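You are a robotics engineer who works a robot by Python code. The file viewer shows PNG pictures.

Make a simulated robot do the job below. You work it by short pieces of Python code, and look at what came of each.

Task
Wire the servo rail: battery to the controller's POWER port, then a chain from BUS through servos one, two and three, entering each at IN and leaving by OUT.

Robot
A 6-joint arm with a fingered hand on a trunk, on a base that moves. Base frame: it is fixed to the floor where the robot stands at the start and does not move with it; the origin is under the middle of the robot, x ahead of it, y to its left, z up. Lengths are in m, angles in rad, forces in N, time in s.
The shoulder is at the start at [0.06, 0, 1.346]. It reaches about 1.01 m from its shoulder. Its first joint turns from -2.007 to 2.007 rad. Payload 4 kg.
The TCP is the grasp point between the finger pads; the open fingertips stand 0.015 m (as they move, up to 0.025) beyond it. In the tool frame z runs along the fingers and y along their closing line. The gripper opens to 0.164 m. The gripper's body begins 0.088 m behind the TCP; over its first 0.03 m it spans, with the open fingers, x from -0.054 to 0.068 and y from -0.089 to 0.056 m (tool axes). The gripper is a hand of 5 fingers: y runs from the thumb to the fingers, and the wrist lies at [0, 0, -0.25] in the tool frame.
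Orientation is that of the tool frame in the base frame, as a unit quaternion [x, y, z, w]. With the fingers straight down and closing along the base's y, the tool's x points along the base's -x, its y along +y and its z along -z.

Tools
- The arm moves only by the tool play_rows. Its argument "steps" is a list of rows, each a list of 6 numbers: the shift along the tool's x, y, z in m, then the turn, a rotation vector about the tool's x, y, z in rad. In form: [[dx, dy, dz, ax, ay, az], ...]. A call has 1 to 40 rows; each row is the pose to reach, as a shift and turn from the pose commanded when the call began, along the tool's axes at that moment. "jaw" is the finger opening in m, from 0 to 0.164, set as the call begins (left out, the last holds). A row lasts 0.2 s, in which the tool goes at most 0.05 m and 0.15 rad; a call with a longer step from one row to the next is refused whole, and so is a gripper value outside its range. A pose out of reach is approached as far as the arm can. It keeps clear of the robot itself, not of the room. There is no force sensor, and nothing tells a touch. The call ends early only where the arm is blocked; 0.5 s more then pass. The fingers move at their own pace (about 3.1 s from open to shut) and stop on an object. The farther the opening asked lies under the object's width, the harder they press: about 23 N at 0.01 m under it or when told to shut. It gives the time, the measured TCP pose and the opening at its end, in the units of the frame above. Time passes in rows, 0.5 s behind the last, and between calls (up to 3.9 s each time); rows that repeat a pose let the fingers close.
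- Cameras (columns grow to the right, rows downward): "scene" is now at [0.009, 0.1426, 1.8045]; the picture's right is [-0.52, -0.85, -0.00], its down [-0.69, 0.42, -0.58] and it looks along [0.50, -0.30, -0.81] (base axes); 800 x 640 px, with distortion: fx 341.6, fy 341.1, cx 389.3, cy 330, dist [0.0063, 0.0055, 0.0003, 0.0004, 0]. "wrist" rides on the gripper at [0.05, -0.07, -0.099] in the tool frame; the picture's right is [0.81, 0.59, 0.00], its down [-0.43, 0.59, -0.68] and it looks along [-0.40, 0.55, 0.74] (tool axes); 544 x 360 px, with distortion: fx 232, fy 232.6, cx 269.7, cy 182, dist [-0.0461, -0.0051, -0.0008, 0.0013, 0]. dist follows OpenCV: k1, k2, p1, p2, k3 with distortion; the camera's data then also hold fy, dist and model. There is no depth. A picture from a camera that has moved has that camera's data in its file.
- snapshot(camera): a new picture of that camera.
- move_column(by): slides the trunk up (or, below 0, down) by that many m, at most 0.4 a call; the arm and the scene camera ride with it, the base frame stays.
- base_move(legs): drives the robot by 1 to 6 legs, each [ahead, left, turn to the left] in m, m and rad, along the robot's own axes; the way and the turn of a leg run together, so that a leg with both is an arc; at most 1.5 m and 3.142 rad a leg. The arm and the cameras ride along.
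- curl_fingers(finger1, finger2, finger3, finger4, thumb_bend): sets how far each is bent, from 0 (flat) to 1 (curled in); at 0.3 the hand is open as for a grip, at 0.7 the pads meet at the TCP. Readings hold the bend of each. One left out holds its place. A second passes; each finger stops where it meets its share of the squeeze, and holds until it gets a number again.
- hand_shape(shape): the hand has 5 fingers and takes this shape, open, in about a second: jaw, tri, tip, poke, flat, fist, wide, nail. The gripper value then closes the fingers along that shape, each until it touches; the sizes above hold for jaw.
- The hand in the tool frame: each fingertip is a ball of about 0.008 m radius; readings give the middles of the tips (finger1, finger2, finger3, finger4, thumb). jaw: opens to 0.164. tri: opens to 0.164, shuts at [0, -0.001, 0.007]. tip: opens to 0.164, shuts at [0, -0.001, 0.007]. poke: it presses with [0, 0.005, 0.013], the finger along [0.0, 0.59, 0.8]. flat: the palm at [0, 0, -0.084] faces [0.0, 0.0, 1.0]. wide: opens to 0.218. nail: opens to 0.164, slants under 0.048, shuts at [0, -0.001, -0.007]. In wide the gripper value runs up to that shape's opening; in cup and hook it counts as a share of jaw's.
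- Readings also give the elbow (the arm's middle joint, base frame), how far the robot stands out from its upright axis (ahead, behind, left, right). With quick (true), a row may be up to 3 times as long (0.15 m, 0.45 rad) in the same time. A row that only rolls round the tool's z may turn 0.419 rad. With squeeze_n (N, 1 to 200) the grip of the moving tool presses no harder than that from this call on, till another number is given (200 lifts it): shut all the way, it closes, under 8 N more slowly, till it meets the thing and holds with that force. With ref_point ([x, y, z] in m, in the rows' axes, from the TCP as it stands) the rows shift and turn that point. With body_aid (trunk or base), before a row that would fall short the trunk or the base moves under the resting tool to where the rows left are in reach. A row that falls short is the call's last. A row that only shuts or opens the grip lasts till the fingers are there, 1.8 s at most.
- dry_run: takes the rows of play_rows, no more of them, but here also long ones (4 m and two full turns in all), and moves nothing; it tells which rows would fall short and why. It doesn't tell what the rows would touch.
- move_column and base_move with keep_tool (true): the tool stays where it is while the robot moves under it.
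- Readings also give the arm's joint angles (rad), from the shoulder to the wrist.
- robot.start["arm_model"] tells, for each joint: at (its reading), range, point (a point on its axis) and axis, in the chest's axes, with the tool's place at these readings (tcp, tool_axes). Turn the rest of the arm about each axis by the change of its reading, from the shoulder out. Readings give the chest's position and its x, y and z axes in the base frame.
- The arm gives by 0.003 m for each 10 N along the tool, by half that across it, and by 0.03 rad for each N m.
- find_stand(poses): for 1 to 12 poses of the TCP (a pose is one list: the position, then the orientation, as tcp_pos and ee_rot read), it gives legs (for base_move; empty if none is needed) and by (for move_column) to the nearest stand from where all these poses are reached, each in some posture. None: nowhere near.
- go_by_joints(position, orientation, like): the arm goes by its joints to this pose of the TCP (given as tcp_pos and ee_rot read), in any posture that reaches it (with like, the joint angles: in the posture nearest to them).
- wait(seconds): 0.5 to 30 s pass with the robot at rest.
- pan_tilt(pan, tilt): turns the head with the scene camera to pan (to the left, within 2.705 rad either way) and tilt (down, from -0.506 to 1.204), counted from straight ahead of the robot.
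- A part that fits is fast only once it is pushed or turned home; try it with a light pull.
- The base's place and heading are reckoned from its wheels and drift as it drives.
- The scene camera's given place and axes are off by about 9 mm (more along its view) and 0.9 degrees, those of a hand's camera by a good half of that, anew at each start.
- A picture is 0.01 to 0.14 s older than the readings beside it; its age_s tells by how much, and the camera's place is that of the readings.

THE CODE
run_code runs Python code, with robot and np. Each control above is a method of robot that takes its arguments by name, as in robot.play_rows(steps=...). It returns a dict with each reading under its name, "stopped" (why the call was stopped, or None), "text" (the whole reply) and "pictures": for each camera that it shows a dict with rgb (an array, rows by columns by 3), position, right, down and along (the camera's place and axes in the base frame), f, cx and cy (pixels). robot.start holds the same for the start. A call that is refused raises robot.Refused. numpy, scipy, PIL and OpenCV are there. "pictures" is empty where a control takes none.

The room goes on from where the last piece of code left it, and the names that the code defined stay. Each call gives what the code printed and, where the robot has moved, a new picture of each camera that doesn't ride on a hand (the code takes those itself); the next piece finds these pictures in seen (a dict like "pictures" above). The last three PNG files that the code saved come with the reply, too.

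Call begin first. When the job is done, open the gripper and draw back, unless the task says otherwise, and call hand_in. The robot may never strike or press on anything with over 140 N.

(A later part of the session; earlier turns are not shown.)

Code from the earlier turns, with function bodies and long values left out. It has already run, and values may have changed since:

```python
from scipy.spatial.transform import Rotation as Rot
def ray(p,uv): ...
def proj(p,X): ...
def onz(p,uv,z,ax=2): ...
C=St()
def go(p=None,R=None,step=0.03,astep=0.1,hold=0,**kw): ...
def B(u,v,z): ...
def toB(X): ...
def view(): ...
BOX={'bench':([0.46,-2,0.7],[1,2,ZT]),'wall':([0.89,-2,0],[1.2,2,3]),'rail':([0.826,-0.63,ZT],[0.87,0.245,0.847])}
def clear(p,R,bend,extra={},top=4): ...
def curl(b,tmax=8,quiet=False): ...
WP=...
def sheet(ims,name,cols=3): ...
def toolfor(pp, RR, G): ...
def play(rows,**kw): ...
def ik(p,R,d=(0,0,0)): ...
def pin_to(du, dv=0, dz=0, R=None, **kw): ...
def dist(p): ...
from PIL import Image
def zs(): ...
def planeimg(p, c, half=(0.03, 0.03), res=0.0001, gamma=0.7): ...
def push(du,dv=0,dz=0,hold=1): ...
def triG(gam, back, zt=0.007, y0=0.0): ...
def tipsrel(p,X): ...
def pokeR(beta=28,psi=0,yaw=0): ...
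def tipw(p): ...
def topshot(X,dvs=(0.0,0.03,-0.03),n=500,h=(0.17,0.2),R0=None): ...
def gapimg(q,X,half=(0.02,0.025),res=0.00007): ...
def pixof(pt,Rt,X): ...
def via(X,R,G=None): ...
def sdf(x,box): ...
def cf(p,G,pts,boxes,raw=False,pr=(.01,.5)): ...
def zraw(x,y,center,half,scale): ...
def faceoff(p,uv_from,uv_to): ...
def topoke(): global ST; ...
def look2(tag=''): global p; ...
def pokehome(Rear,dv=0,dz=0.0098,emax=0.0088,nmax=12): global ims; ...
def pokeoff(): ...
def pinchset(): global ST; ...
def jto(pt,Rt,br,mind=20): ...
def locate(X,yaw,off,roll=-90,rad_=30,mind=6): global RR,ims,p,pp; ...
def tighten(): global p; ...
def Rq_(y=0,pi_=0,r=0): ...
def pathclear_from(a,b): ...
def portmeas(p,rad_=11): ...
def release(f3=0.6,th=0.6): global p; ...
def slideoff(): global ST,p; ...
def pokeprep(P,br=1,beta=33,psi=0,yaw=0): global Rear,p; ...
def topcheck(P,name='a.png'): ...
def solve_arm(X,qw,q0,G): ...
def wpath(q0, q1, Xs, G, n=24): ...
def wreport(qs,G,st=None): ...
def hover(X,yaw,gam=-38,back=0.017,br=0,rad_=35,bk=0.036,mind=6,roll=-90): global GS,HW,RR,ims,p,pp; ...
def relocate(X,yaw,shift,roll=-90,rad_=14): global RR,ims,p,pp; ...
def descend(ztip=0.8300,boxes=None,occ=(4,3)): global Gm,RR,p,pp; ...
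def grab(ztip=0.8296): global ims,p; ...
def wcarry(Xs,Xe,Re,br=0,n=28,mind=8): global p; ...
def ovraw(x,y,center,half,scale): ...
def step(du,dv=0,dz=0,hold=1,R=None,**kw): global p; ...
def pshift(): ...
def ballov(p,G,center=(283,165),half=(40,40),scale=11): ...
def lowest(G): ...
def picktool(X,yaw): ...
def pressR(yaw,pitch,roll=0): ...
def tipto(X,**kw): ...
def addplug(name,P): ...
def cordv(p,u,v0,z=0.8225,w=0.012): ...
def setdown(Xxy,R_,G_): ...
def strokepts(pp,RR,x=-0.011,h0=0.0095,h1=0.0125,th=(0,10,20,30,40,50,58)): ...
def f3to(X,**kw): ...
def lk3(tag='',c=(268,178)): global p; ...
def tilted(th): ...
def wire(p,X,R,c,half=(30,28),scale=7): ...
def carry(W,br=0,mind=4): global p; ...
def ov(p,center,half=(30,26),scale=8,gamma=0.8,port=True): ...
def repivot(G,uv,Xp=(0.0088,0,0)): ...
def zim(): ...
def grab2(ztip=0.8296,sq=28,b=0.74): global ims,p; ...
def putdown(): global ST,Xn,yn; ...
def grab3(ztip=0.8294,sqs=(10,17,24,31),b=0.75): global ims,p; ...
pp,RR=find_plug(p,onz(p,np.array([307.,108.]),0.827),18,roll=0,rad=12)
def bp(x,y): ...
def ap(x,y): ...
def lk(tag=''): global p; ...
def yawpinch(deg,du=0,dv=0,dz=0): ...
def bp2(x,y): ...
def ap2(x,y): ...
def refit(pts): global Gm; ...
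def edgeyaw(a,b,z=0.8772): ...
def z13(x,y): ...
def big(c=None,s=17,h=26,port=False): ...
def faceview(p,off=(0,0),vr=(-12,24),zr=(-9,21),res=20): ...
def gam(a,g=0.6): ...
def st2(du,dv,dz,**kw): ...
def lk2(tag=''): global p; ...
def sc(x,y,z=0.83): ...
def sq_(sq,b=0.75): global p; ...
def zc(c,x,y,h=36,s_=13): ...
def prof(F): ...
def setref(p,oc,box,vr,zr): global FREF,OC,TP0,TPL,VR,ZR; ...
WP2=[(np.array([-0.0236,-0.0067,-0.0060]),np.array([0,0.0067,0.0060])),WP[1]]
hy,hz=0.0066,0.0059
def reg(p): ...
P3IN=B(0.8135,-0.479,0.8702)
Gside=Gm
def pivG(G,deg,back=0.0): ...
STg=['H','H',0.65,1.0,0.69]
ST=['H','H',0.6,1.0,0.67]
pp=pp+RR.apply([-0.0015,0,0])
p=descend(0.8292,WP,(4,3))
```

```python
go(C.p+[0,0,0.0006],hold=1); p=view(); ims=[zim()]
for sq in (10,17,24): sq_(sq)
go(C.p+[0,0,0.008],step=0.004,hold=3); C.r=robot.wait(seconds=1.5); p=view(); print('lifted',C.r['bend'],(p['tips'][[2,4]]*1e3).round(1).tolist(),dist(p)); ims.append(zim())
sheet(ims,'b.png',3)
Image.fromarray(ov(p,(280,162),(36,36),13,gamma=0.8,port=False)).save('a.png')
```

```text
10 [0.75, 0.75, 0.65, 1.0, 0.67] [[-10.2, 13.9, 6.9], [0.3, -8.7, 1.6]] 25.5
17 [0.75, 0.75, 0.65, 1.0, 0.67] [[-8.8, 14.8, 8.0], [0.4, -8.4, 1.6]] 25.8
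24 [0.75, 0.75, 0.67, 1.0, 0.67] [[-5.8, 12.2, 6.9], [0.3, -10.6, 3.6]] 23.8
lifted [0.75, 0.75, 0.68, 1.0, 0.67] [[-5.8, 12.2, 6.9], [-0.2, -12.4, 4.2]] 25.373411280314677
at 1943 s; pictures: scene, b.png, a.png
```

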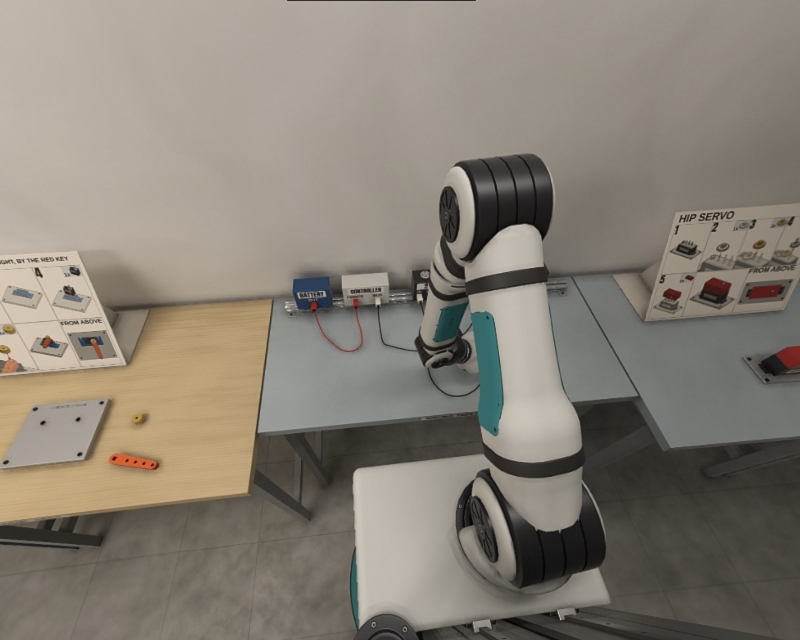

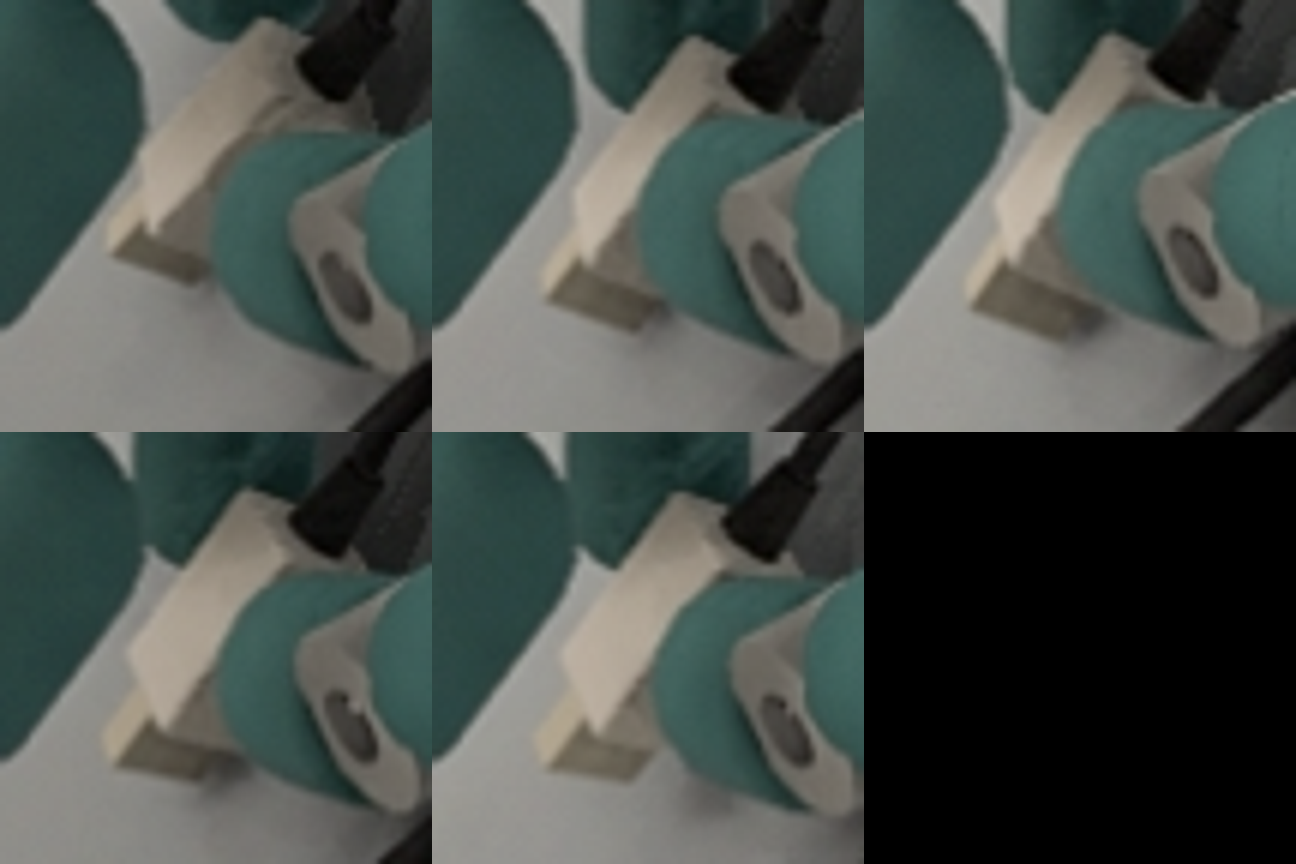

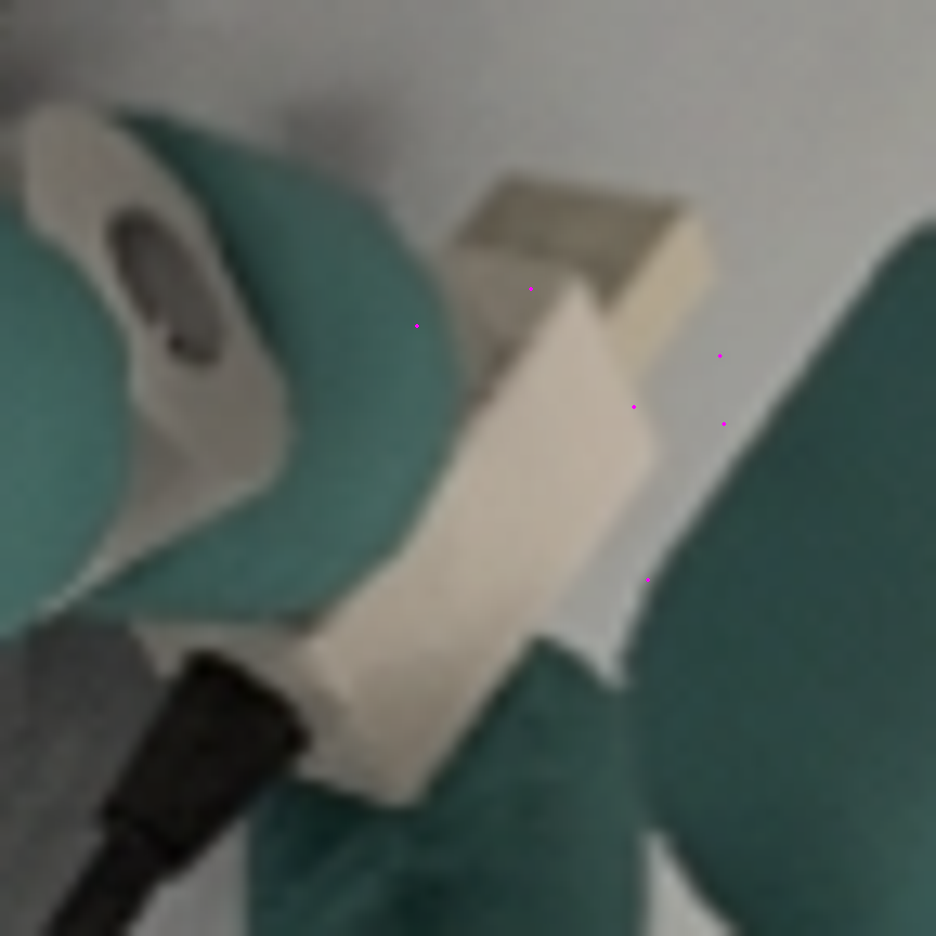

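```python
pts=[((0,-hy,-hz),(665,452)),((0,-hy,hz),(578,272)),((0.0088,-0.0059,-0.0023),(722,270)),((0.0088,-0.0059,0.0023),(695,203)),((0.0088,0.0059,0.0023),(503,170)),((-0.0236,-hy,-hz),(410,812)),((-0.0236,-hy,hz),(303,640)),((0,-0.0059,0.0023),(605,318)),((-0.0318,0,0),(138,845))]
Gm=cf(p,Gside,[(X,z13(*c)) for X,c in pts],WP2,raw=True); ST=['H','H',0.68,1.0,0.67]
ballov(p,Gm).save('a.png')
for dg in (0,5,8):
  for yp in ((0,0,0),(0,2,-1)):
    G=pivG(Gm,dg); pt,Rt=toolfor(P3IN+B(-0.002,0,0),Rq_(*yp),G); print(dg,yp,np.round(ik(pt,Rt)[0],2),clear(pt,Rt,ST,top=4))
```

```text
res [ 0.1 -0.3  0.4  0.1 -0.  -0.1 -0.3 -0.2  0.2  0.4 -0.3 -0.1 -0.1  0.5 -0.5  0.6  0.9 -0.8] sdf [np.float64(7.0), np.float64(6.3)] sd [0.3 0.4 0.7] [1.1 0.9 1.2]
  tip [11.9  1.1 26.5] ypr [ -59.2    0.9 -102.4] [[-16.4, -1.3, -13.0], [-16.9, -2.0, 12.3]]
0 (0, 0, 0) [0.89 1.37 0.   1.15 1.54 1.51 0.4 ] [(-4.2, 'finger2.0', 'bench'), (1.8, 'palm', 'bench'), (3.0, 'finger3.0', 'bench'), (6.6, 'finger1.1', 's3')]
0 (0, 2, -1) [0.88 1.35 0.   1.18 1.52 1.47 0.42] [(-2.0, 'finger2.0', 'bench'), (5.5, 'finger3.0', 'bench'), (5.6, 'finger1.1', 's3'), (6.3, 'palm', 'bench')]
5 (0, 0, 0) [0.88 1.33 0.   1.27 1.62 1.46 0.34] [(-4.2, 'finger2.0', 'bench'), (1.8, 'palm', 'bench'), (3.0, 'finger3.0', 'bench'), (11.1, 'finger1.1', 's3')]
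5 (0, 2, -1) [0.88 1.3  0.   1.29 1.6  1.42 0.35] [(-1.8, 'finger2.0', 'bench'), (5.5, 'finger3.0', 'bench'), (6.4, 'palm', 'bench'), (10.1, 'finger1.1', 's3')]
8 (0, 0, 0) [0.88 1.3  0.   1.33 1.67 1.43 0.3 ] [(-4.2, 'finger2.0', 'bench'), (1.8, 'palm', 'bench'), (3.0, 'finger3.0', 'bench'), (11.0, 'thumb_bend.2', 's3')]
8 (0, 2, -1) [0.88 1.28 0.   1.35 1.65 1.4  0.31] [(-1.7, 'finger2.0', 'bench'), (5.5, 'finger3.0', 'bench'), (6.5, 'palm', 'bench'), (10.5, 'thumb_bend.2', 's3')]
at 1943 s; pictures: a.png
```

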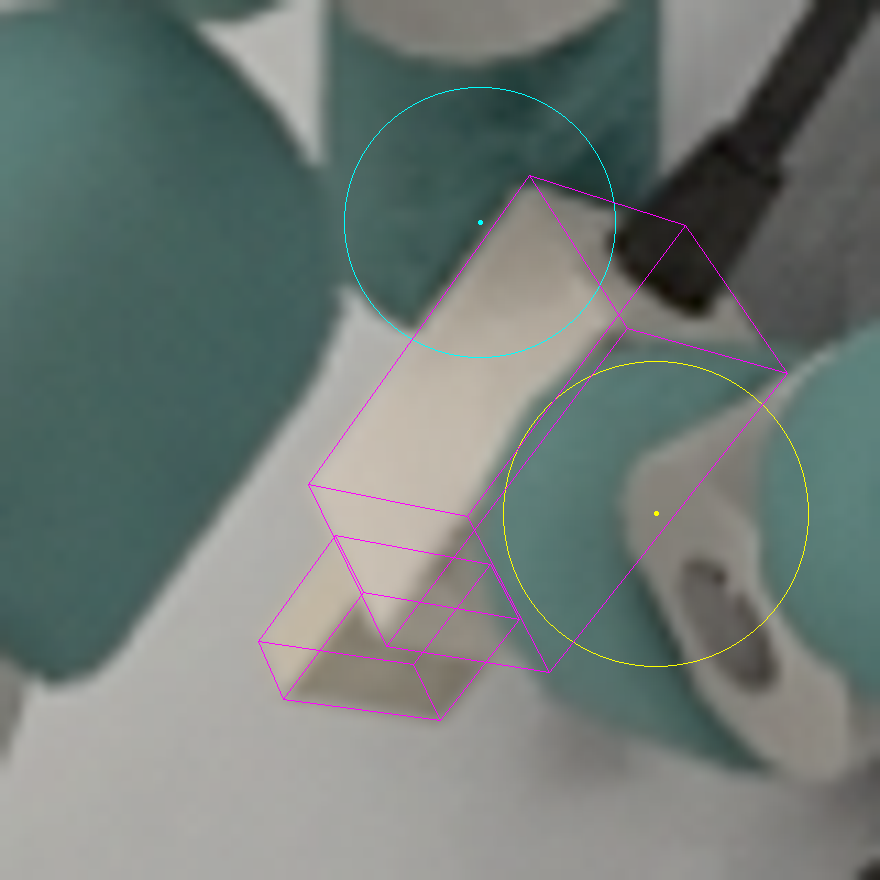

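```python
go(C.p+[0,0,-0.0078],step=0.003,hold=1); Xn=C.p+C.R.apply(Gm[0]); Xn[2]=0.827
play([(C.p,C.R)]*3,squeeze_n=12); curl([None,None,0.56,None,0.65],quiet=True); ST=['H','H',0.6,1.0,0.68]
go(C.p+B(0,0.0,0.024),step=0.006); curl([None,None,0.6,None,0.68])
DY=8; hover(Xn,-60,gam=-37,back=0.018,br=1,roll=-90,rad_=40)
```

```text
t 1951.8 bend [0.75, 0.75, 0.6, 1.0, 0.69] tips [[0.0267, -0.0092, -0.0316], [0.0158, 0.0214, -0.032], [-0.0168, 0.0231, 0.0076], [0.0203, 0.0063, -0.047], [0.0002, -0.0081, 0.002]]
eps 11.5 rA 0.0200
fit n 74 rms px 0.37 sd [ 0.1296  0.2461 13.7618]
score 0.77
plug at [ 0.6156 -0.3455  0.827 ] yaw,pitch,roll [-55.9   0.  -90. ]
at 1953 s; pictures: scene, w.png, a.png
```

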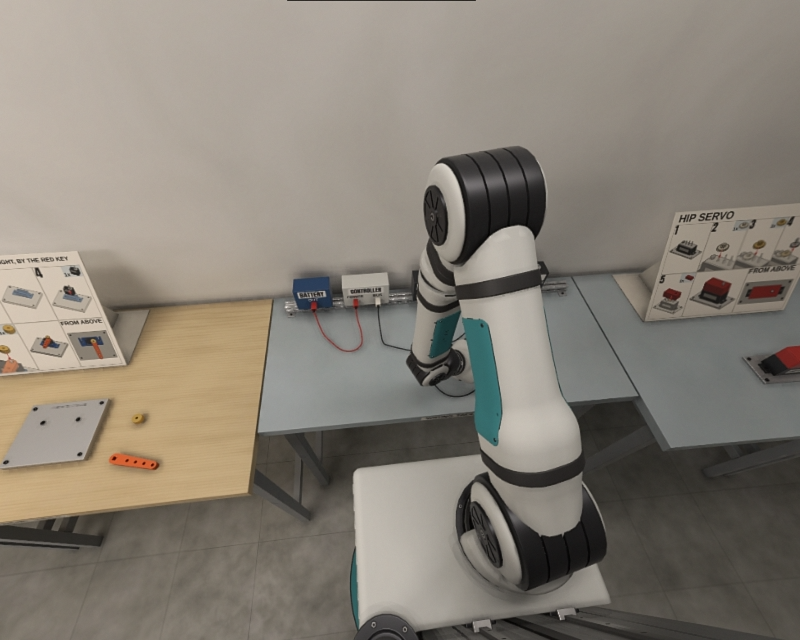

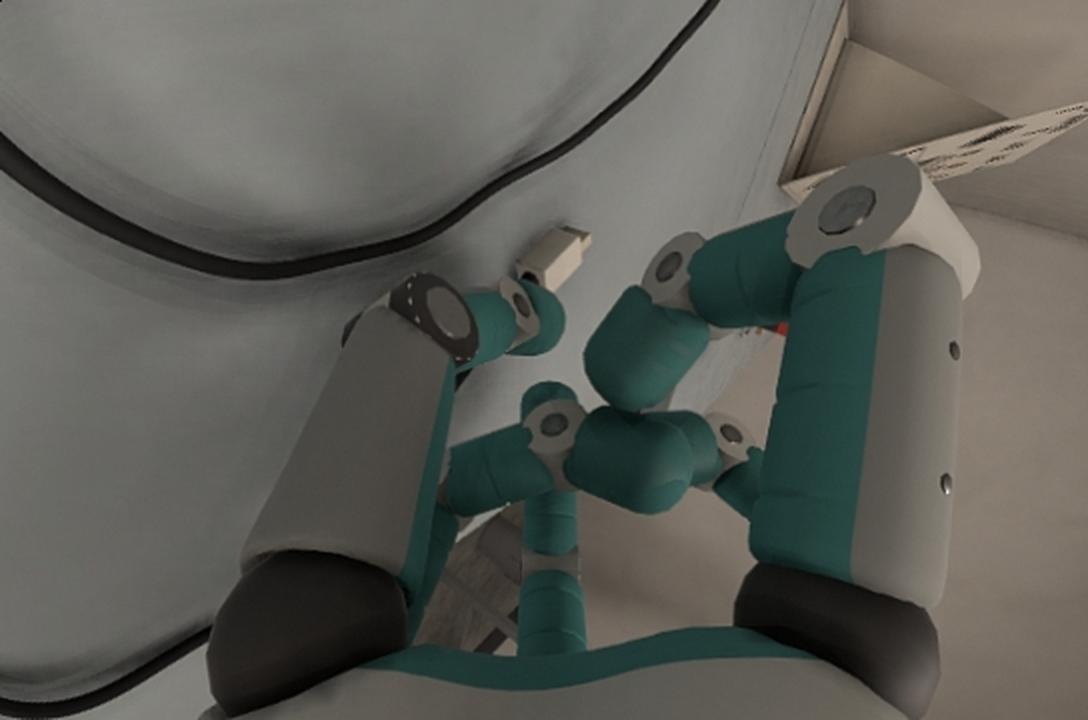

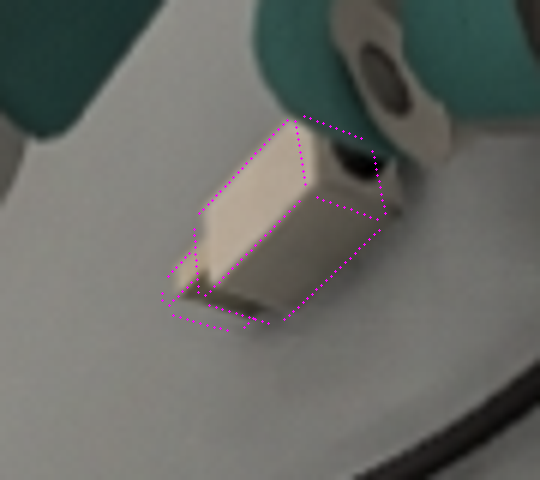

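```python
pp=pp+RR.apply([-0.003,0,0])
ims=[]; p=descend(0.8296,WP,(4,3)); print(clear(C.p,C.R,ST,top=4)); ims=[zim()]
for sq in (10,17): sq_(sq)
sheet(ims,'b.png',3)
Image.fromarray(ov(p,(280,162),(36,36),13,gamma=0.8,port=False)).save('a.png')
```

```text
sync [ 0.   2.  -1.8] fits [[0.6128, -0.343, 0.827], [0.6128, -0.3443, 0.827], [0.6145, -0.3413, 0.827]]
plug at [ 0.6135 -0.3429  0.827 ] yaw,pitch,roll [-56.7  -0.  -90. ]
low t 1956.6 err [-0.4 -0.7  0.1] bend [0.75, 0.75, 0.6, 1.0, 0.69] [-0.0168, 0.0231, 0.0076] [0.0002, -0.0081, 0.002]
tips z [0.8291 0.8296]
[[-17.4, -2.3, -20.3], [-20.1, -2.7, 15.6]]
[(-3.6, 'thumb_bend.2', 'bench'), (1.2, 'finger3.2', 'bench'), (4.1, 'finger4.0', 'bench'), (23.1, 'palm', 'bench')]
10 [0.75, 0.75, 0.64, 1.0, 0.67] [[-10.8, 15.3, 7.9], [0.5, -7.2, 1.0]] 26.1
17 [0.75, 0.75, 0.65, 1.0, 0.7] [[-8.5, 16.0, 7.7], [-0.4, -6.7, 3.9]] 24.4
at 1962 s; pictures: scene, b.png, a.png
```

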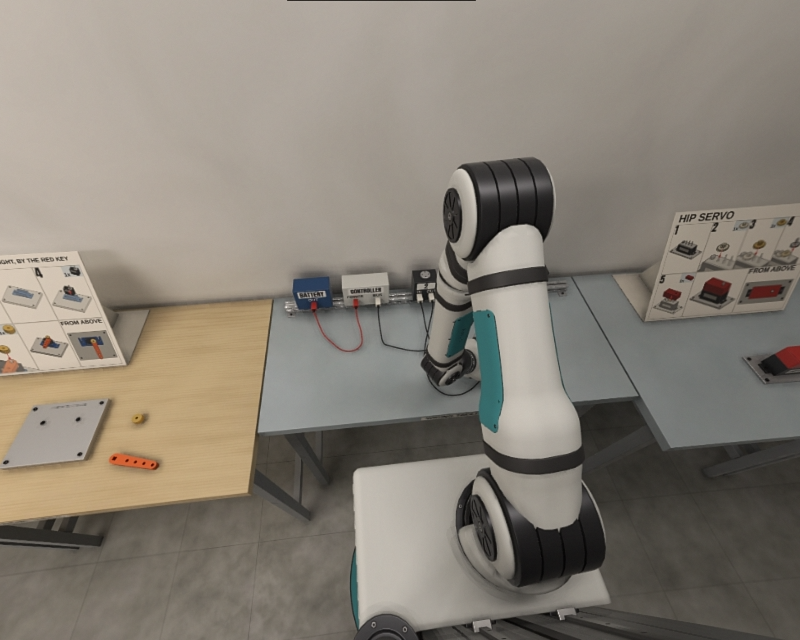

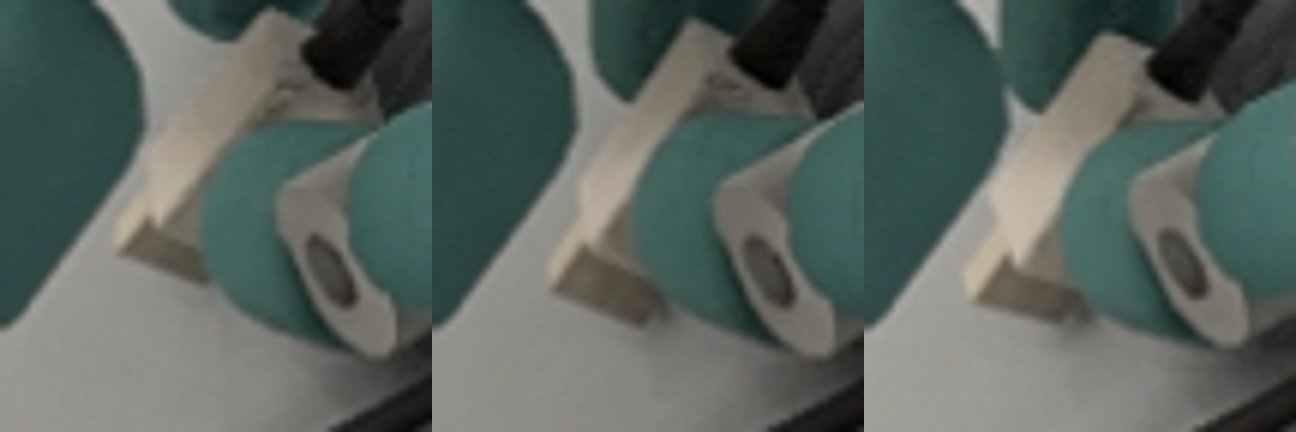

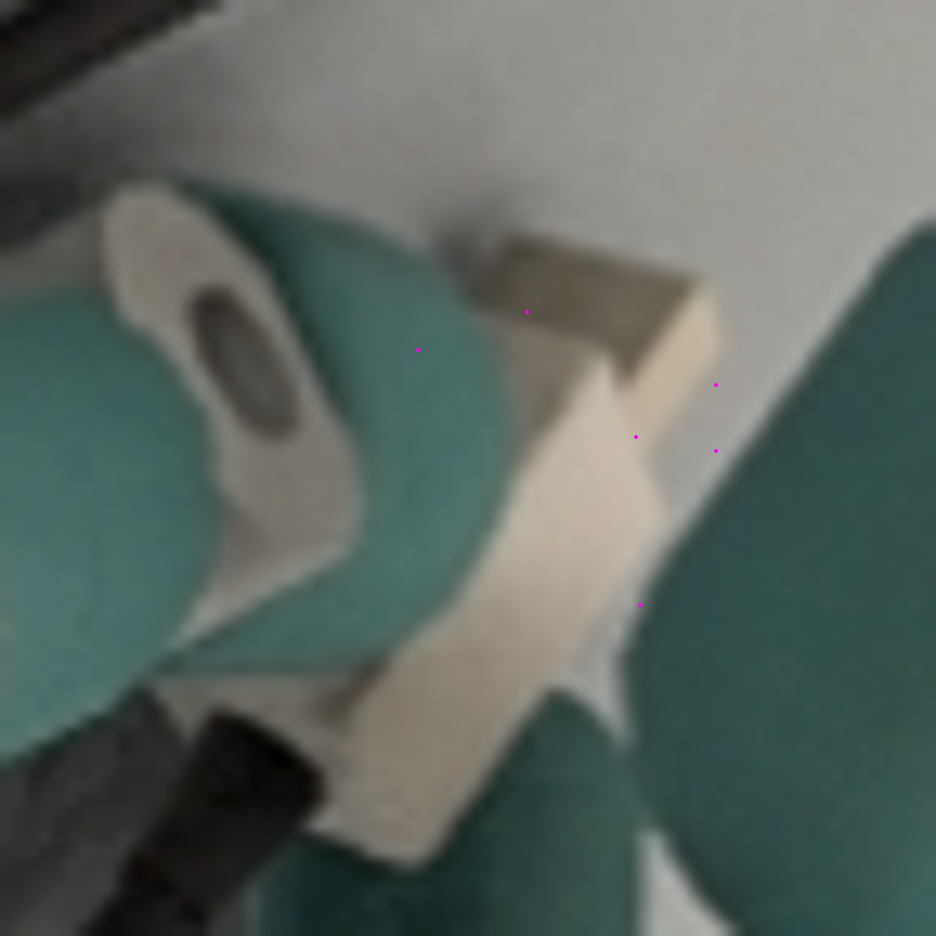

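```python
ims=[zim()]; sq_(24)
go(C.p+[0,0,0.008],step=0.004,hold=3); C.r=robot.wait(seconds=1.5); p=view(); print('lifted',C.r['bend'],(p['tips'][[2,4]]*1e3).round(1).tolist(),dist(p)); ims.append(zim())
sheet(ims,'b.png',3)
Image.fromarray(ov(p,(280,162),(36,36),13,gamma=0.8,port=False)).save('a.png')
```

```text
24 [0.75, 0.75, 0.64, 1.0, 0.71] [[-7.4, 15.5, 9.7], [0.4, -5.2, 3.5]] 23.0
lifted [0.75, 0.75, 0.64, 1.0, 0.71] [[-8.4, 16.3, 9.4], [-0.2, -4.3, 5.1]] 22.58517212686235
at 1968 s; pictures: scene, b.png, a.png
```

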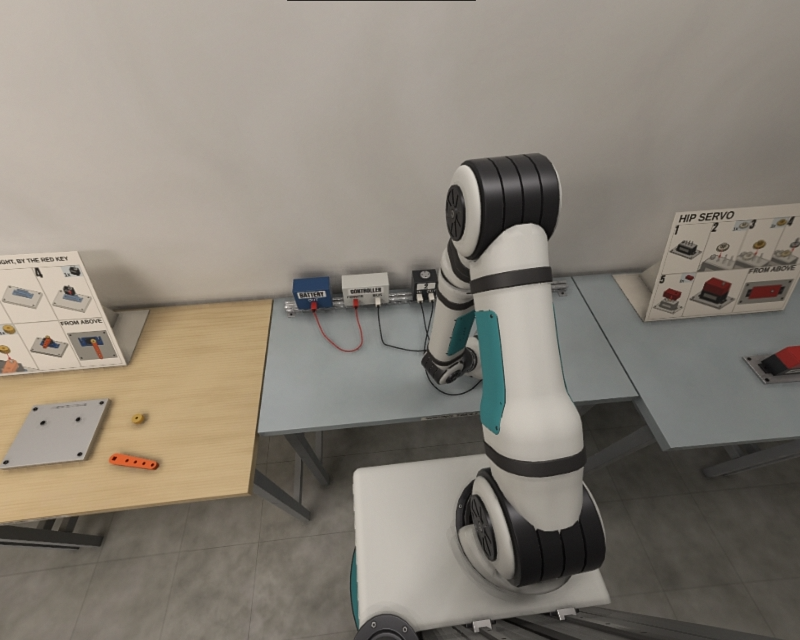

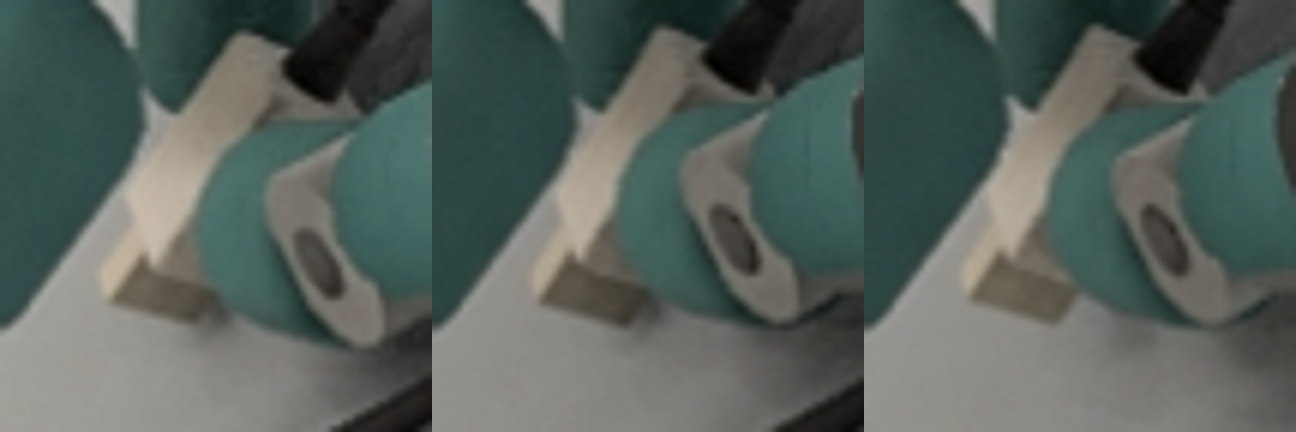

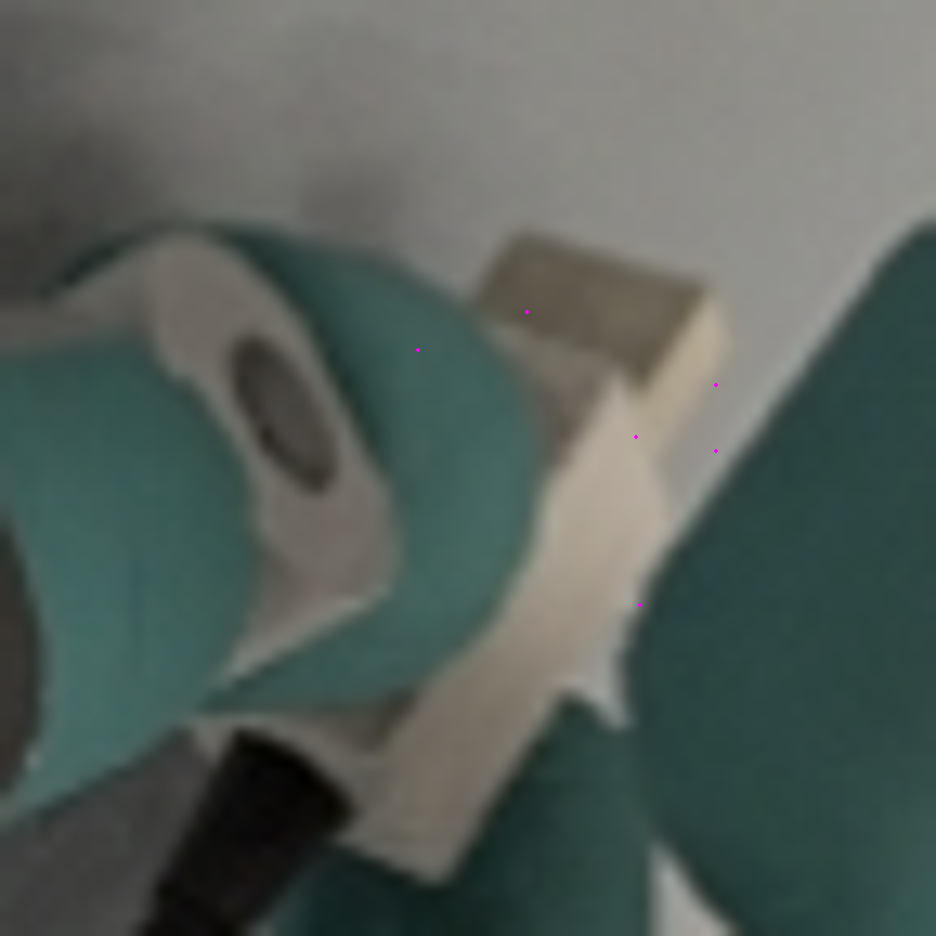

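```python
pts=[((0,-hy,-hz),(678,528)),((0,-hy,hz),(618,372)),((0.0088,-0.0059,-0.0023),(735,342)),((0.0088,-0.0059,0.0023),(712,283)),((0.0088,0.0059,0.0023),(520,226)),((-0.0236,-hy,-hz),(440,888)),((-0.0236,-hy,hz),(372,765)),((0,-0.0059,0.0023),(635,405)),((-0.0318,0,0),(192,925))]
Gm=cf(p,Gside,[(X,z13(*c)) for X,c in pts],WP2,raw=True); ST=['H','H',0.64,1.0,0.71]
ballov(p,Gm).save('a.png')
for dg in (0,5,8,11):
  for yp in ((0,0,0),(0,2,-1)):
    G=pivG(Gm,dg); pt,Rt=toolfor(P3IN+B(-0.002,0,0),Rq_(*yp),G); print(dg,yp,np.round(ik(pt,Rt)[0],2),clear(pt,Rt,ST,top=4))
```

```text
res [-0.1 -0.8  0.4  0.2 -0.1 -0.1  0.2 -0.   0.   0.2  0.   0.1 -0.4 -0.  -0.5  0.8  0.9 -0.3] sdf [np.float64(5.4), np.float64(5.1)] sd [0.2 0.3 0.4] [1.  0.8 1.1]
  tip [10.2  5.3 27.4] ypr [-41.9   1.3 -95.3] [[-16.6, -1.6, -11.4], [-14.8, -2.4, 11.1]]
0 (0, 0, 0) [0.88 1.25 0.   1.27 1.46 1.36 0.34] [(4.0, 'finger1.1', 's3'), (9.7, 'finger3.0', 'bench'), (10.8, 'thumb_bend.2', 's3'), (15.0, 'finger2.1', 's3')]
0 (0, 2, -1) [0.87 1.22 0.   1.29 1.44 1.33 0.36] [(2.5, 'finger1.1', 's3'), (10.3, 'thumb_bend.2', 's3'), (12.5, 'finger3.0', 'bench'), (15.4, 'finger2.1', 's3')]
5 (0, 0, 0) [0.87 1.2  0.   1.37 1.55 1.31 0.28] [(8.1, 'finger1.1', 's3'), (9.7, 'finger3.0', 'bench'), (10.7, 'thumb_bend.2', 's3'), (16.8, 'finger2.0', 'bench')]
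5 (0, 2, -1) [0.87 1.18 0.   1.39 1.53 1.27 0.3 ] [(6.6, 'finger1.1', 's3'), (10.3, 'thumb_bend.2', 's3'), (12.5, 'finger3.0', 'bench'), (17.6, 'finger3.2', 's3')]
8 (0, 0, 0) [0.87 1.18 0.   1.43 1.61 1.28 0.25] [(9.7, 'finger3.0', 'bench'), (10.5, 'finger1.1', 's3'), (10.7, 'thumb_bend.2', 's3'), (16.8, 'finger2.0', 'bench')]
8 (0, 2, -1) [0.86 1.16 0.   1.44 1.59 1.24 0.27] [(9.0, 'finger1.1', 's3'), (10.2, 'thumb_bend.2', 's3'), (12.4, 'finger3.0', 'bench'), (17.5, 'finger3.2', 's3')]
11 (0, 0, 0) [0.87 1.16 0.   1.48 1.67 1.25 0.21] [(9.7, 'finger3.0', 'bench'), (10.7, 'thumb_bend.2', 's3'), (12.9, 'finger1.1', 's3'), (16.8, 'finger2.0', 'bench')]
11 (0, 2, -1) [0.86 1.13 0.   1.5  1.65 1.21 0.23] [(10.2, 'thumb_bend.2', 's3'), (11.5, 'finger1.1', 's3'), (12.4, 'finger3.0', 'bench'), (17.4, 'finger3.2', 's3')]
at 1968 s; pictures: a.png
```

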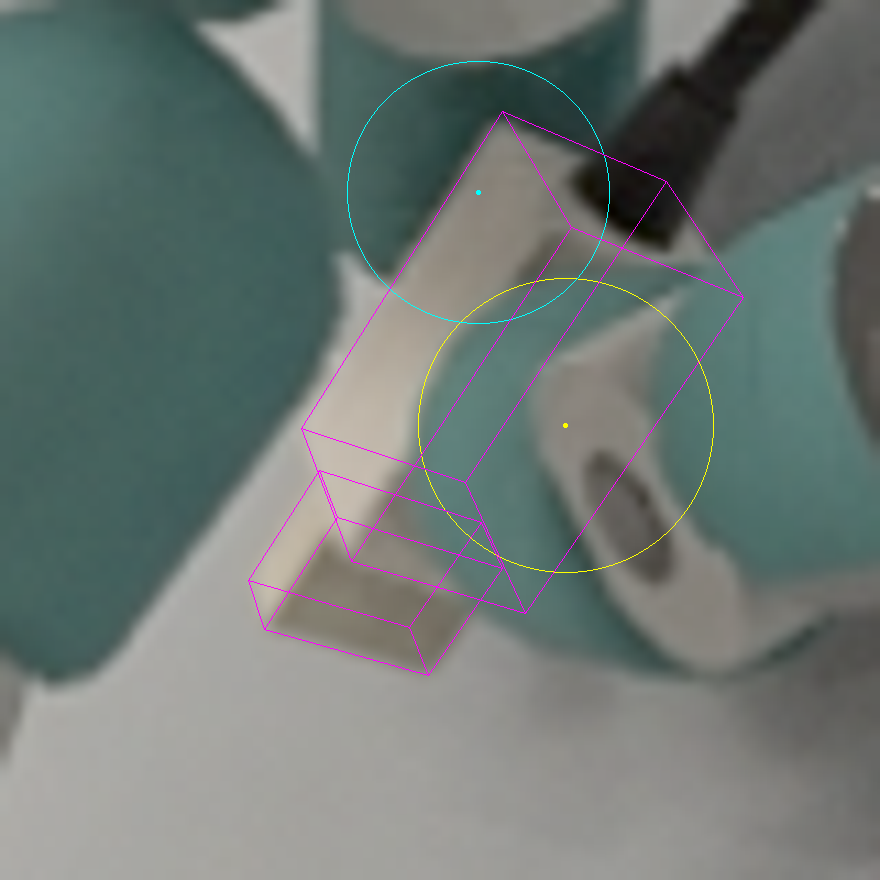

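```python
s=robot.snapshot(camera='scene')['pictures']['scene']
for nm,c in dict(stand_fl=(646,320),stand_bl=(614,279),benchsplit=(600,335)).items(): print(nm,toB(onz(s,np.array(c,float),0.8205)).round(3))
PW=P3IN.copy(); RI=Rq_(-0.5,0.5,-0.5)
pt,Rt=toolfor(PW,RI,Gm); print('wrist',toB(pt+Rt.apply([0,0,-0.25])).round(3),'cam',toB(pt+Rt.apply([0.05,-0.07,-0.099])).round(3))
Xe=PW+B(-0.06,0,0.07); Re=Rq_(0,3,-5)
q0=np.array(C.r['joint angles']); print(q0, np.round(ik(*toolfor(Xe,Re,Gm))[0],2))
X1=B(0.64,-0.37,0.90); R1=Rq_(-40,0,-92); pt1,Rt1=toolfor(X1,R1,Gm); q1=ik(pt1,Rt1)[1]; print(np.round(q1,2))
qs=wpath(q1,ik(*toolfor(Xe,Re,Gm))[0],[X1,B(0.70,-0.43,0.95),Xe],Gm,28); wreport(qs,Gm)
```

```text
stand_fl [ 0.703 -0.798  0.82 ]
stand_bl [ 0.872 -0.784  0.82 ]
benchsplit [ 0.664 -0.64   0.82 ]
wrist [ 0.602 -0.633  0.94 ] cam [ 0.751 -0.553  0.982]
[-0.068  0.761  0.     2.377  1.166 -0.941  0.972] [0.94 0.96 0.   1.57 1.36 1.31 0.3 ]
[ 0.05  0.55  0.    2.44  1.08 -0.86  0.88]
margins [1.02 0.64 0.14 1.5  0.1  2.15] clear (74.2, 'finger2.1', 's3')
[[-41.0, 2.0, -89.0], [-43.0, 10.0, -78.0], [-40.0, 16.0, -66.0], [-35.0, 20.0, -53.0], [-26.0, 22.0, -40.0], [-16.0, 20.0, -25.0], [-6.0, 12.0, -12.0]]
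at 1968 s; pictures: none, as the robot has not moved
```

```python
ims=[]; carry([(X1,R1)],br=1)
try: wcarry([B(0.70,-0.43,0.95)],Xe,Re,br=0)
except RuntimeError as e: print('again',e); wcarry([],Xe,Re,br=0,n=16)
p=view(); print((p['tips'][[2,4]]*1e3).round(1).tolist(),dist(p))
Image.fromarray(p['rgb']).resize((1088,720),Image.LANCZOS).save('w.png')
```

```text
start [-0.07  0.76  0.    2.37  1.18 -0.94  0.97] end [ 0.05  0.55  0.    2.44  1.08 -0.86  0.88] margins [1.89 0.86 0.13 1.69 0.48 2.04] min|q6| 0.86
[(7.7, 'thumb_bend.2', 'bench')]
carry [[-0.0077, 0.0166, 0.0097], [-0.0002, -0.0043, 0.0051]]
margins [1.01 0.64 0.14 1.5  0.1  2.14] clear (74.2, 'finger2.1', 's3')
[[-41.0, 2.0, -89.0], [-43.0, 10.0, -78.0], [-40.0, 16.0, -66.0], [-35.0, 20.0, -54.0], [-26.0, 22.0, -40.0], [-16.0, 20.0, -25.0], [-6.0, 12.0, -12.0]]
[0.939, 0.953, 0.0, 1.573, 1.361, 1.316, 0.297] [0.94 0.96 0.   1.56 1.36 1.32 0.3 ]
[[-8.2, 17.9, 9.1], [0.0, -5.2, 3.7]] 25.1
at 1976 s; pictures: scene, w.png
```

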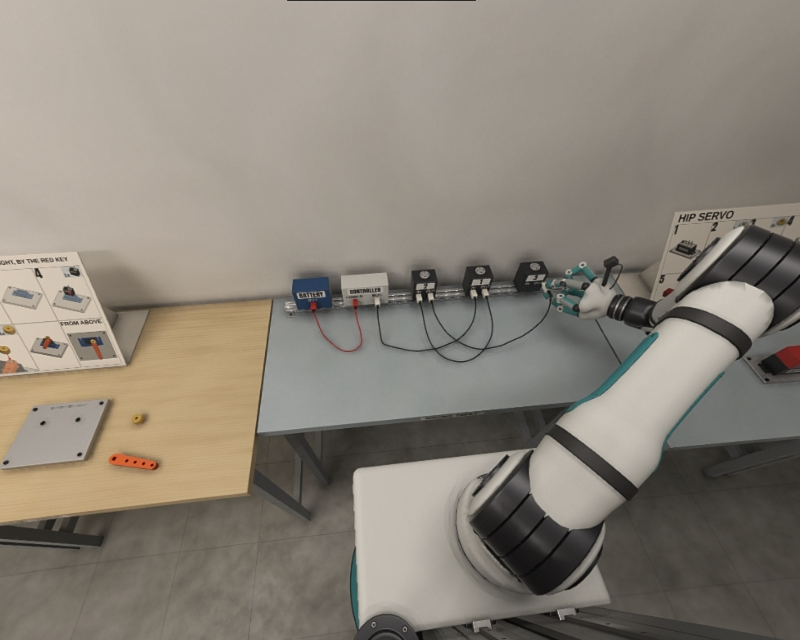

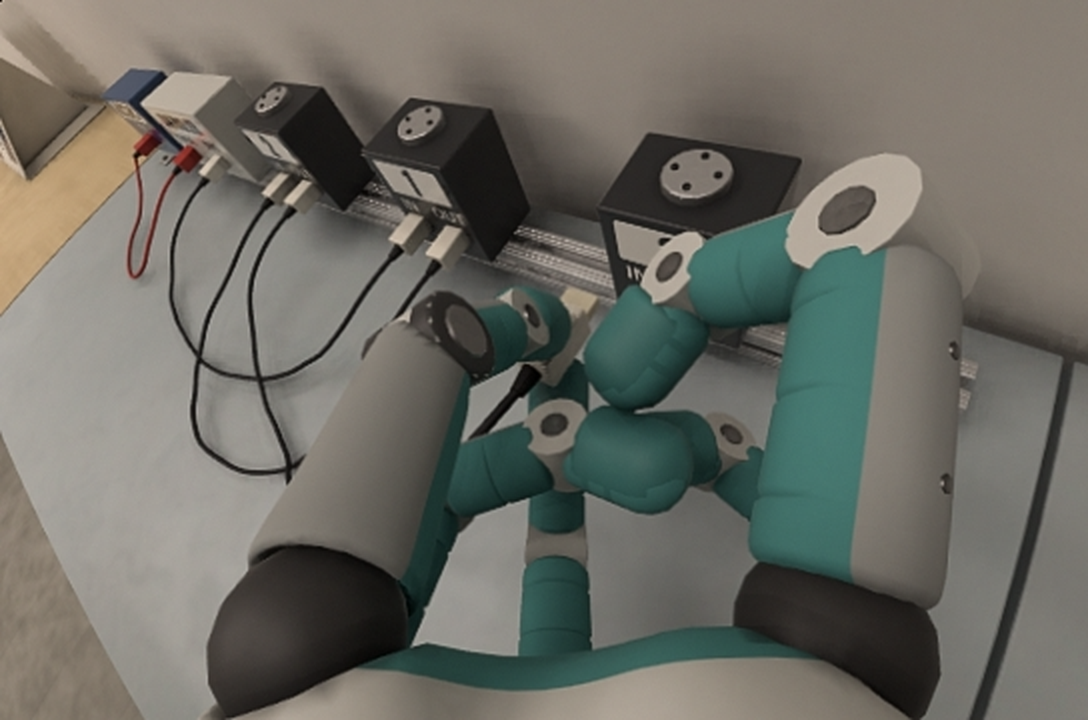

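```python
ims=[]; carry([(PW+B(-0.04,0,0.02),Rq_(-0.5,1.5,-1)),(PW+B(-0.023,0,0.002),RI)],br=0)
pin_to(-0.020,0,0,step=0.004,hold=2); p=view(); pA=p
Image.fromarray(ov(p,(280,162),(36,36),13,gamma=0.8,port=True)).save('a.png')
Image.fromarray(gam(faceview(pA,vr=(-16,26),zr=(-22,24)))).save('b.png')
Image.fromarray(p['rgb']).resize((1088,720),Image.LANCZOS).save('w.png')
print(toB(ray(p,proj(p,PW))[1]).round(2), toB((p['pt']+p['pm'])/2-C.p)*1e3, C.r['joint angles'])
```

```text
start [0.94 0.96 0.   1.56 1.36 1.32 0.3 ] end [0.9  1.2  0.   1.36 1.45 1.35 0.3 ] margins [1.02 1.27 1.01 1.41 0.06 2.7 ] min|q6| 1.32
[(31.9, 'finger3.0', 'bench'), (12.5, 'finger3.0', 'bench')]
carry [[-0.0082, 0.0179, 0.0091], [0.0, -0.0052, 0.0037]]
carry [[-0.0082, 0.0179, 0.0091], [0.0, -0.0052, 0.0037]]
[ 0.52  0.45 -0.72] [0.7423 2.057  1.5653] [0.894, 1.197, 0.0, 1.361, 1.457, 1.347, 0.298]
at 1980 s; pictures: scene, a.png, b.png, w.png
```

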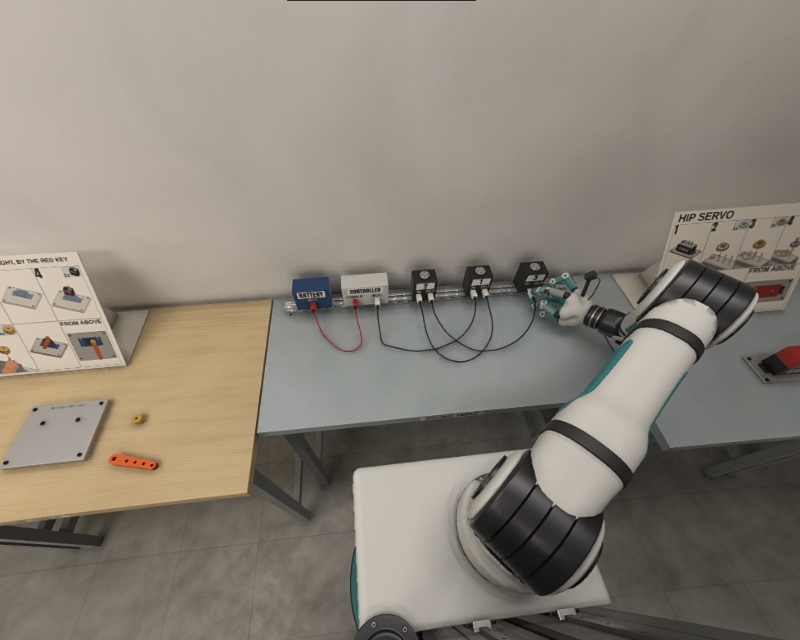

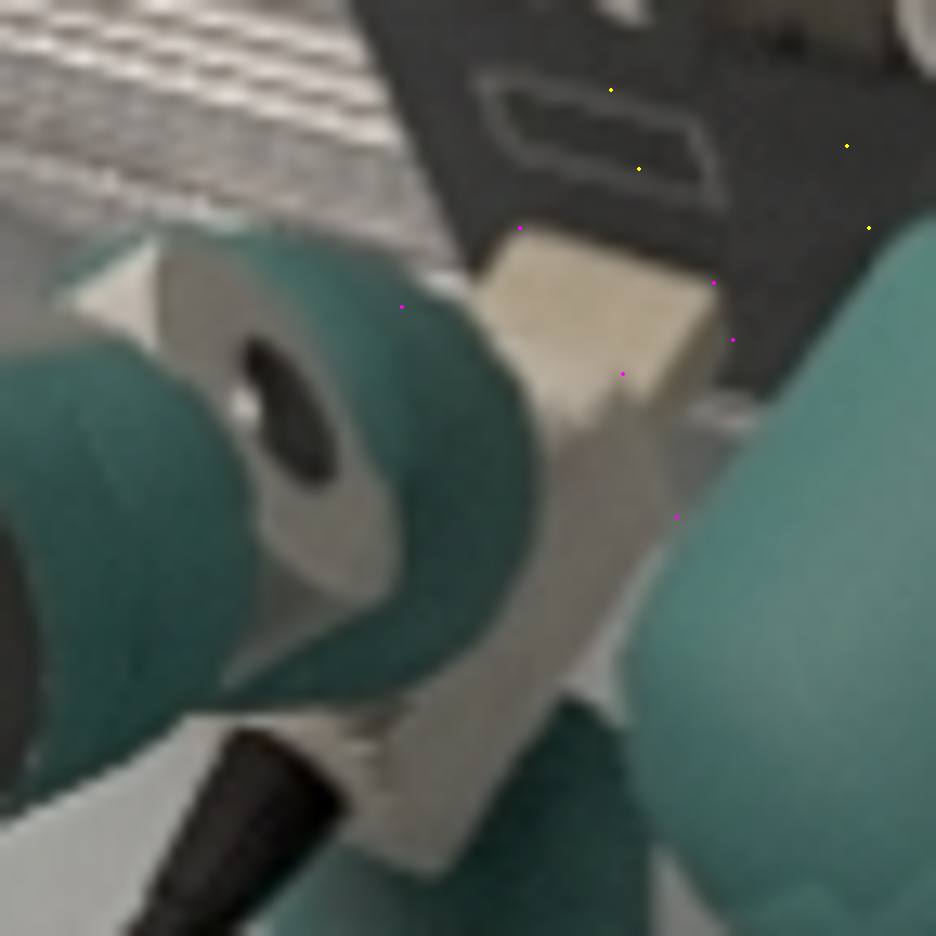

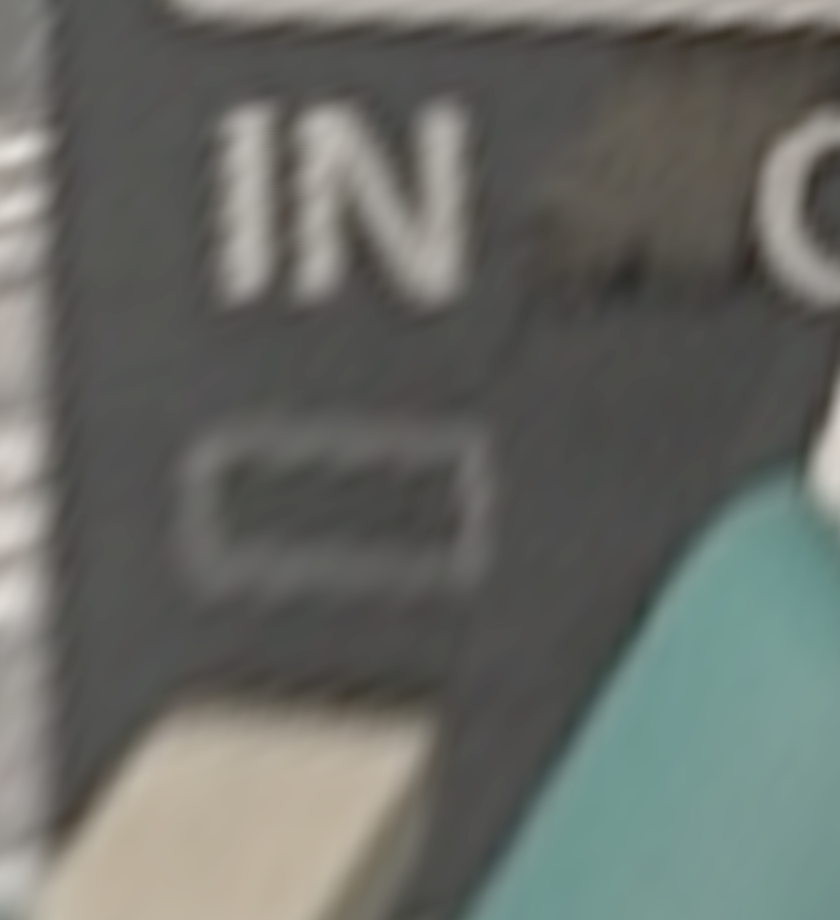

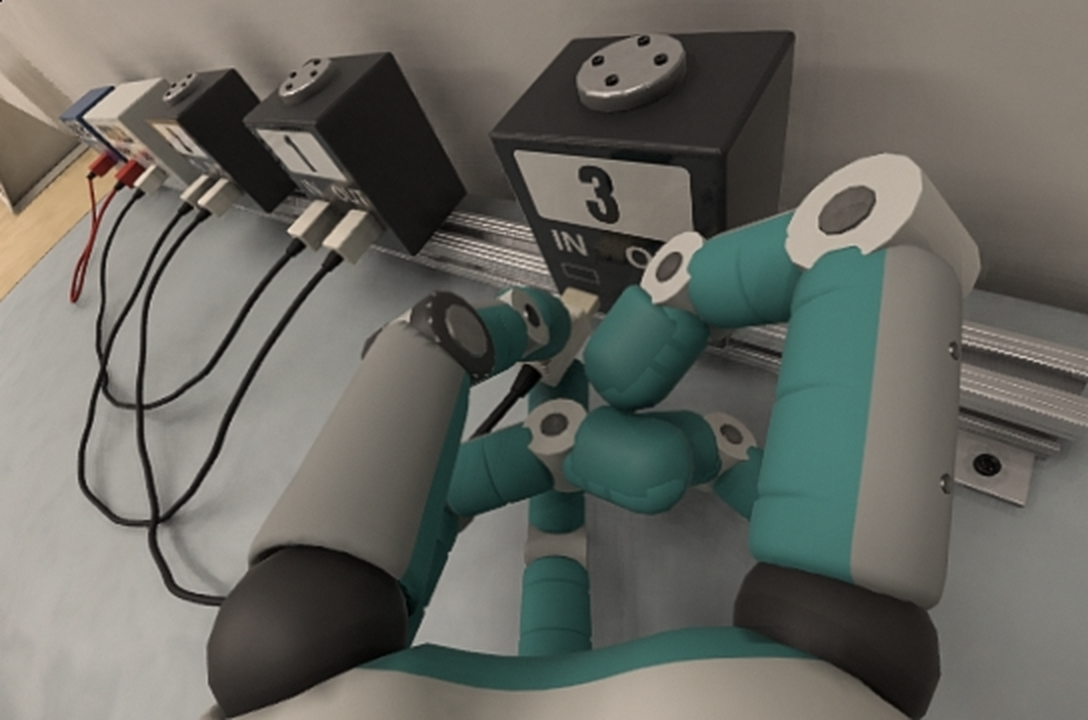

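```python
PW=PW+B(0,0.0083,0); P3IN=PW.copy(); BOX['s3']=(np.array([0.8145,-0.524,0.845]),np.array([0.872,-0.452,0.92]))
print(clear(*toolfor(PW+B(-0.002,0,0),RI,Gm),ST,top=3))
pin_to(-0.020,0,0,step=0.004,hold=2); p=view(); pA=p
Image.fromarray(gam(faceview(pA,vr=(-20,22),zr=(-22,24)))).save('b.png')
```

```text
[(2.6, 'finger1.1', 's3'), (9.2, 'thumb_bend.2', 's3'), (10.5, 'finger3.0', 'bench')]
at 1981 s; pictures: scene, b.png
```

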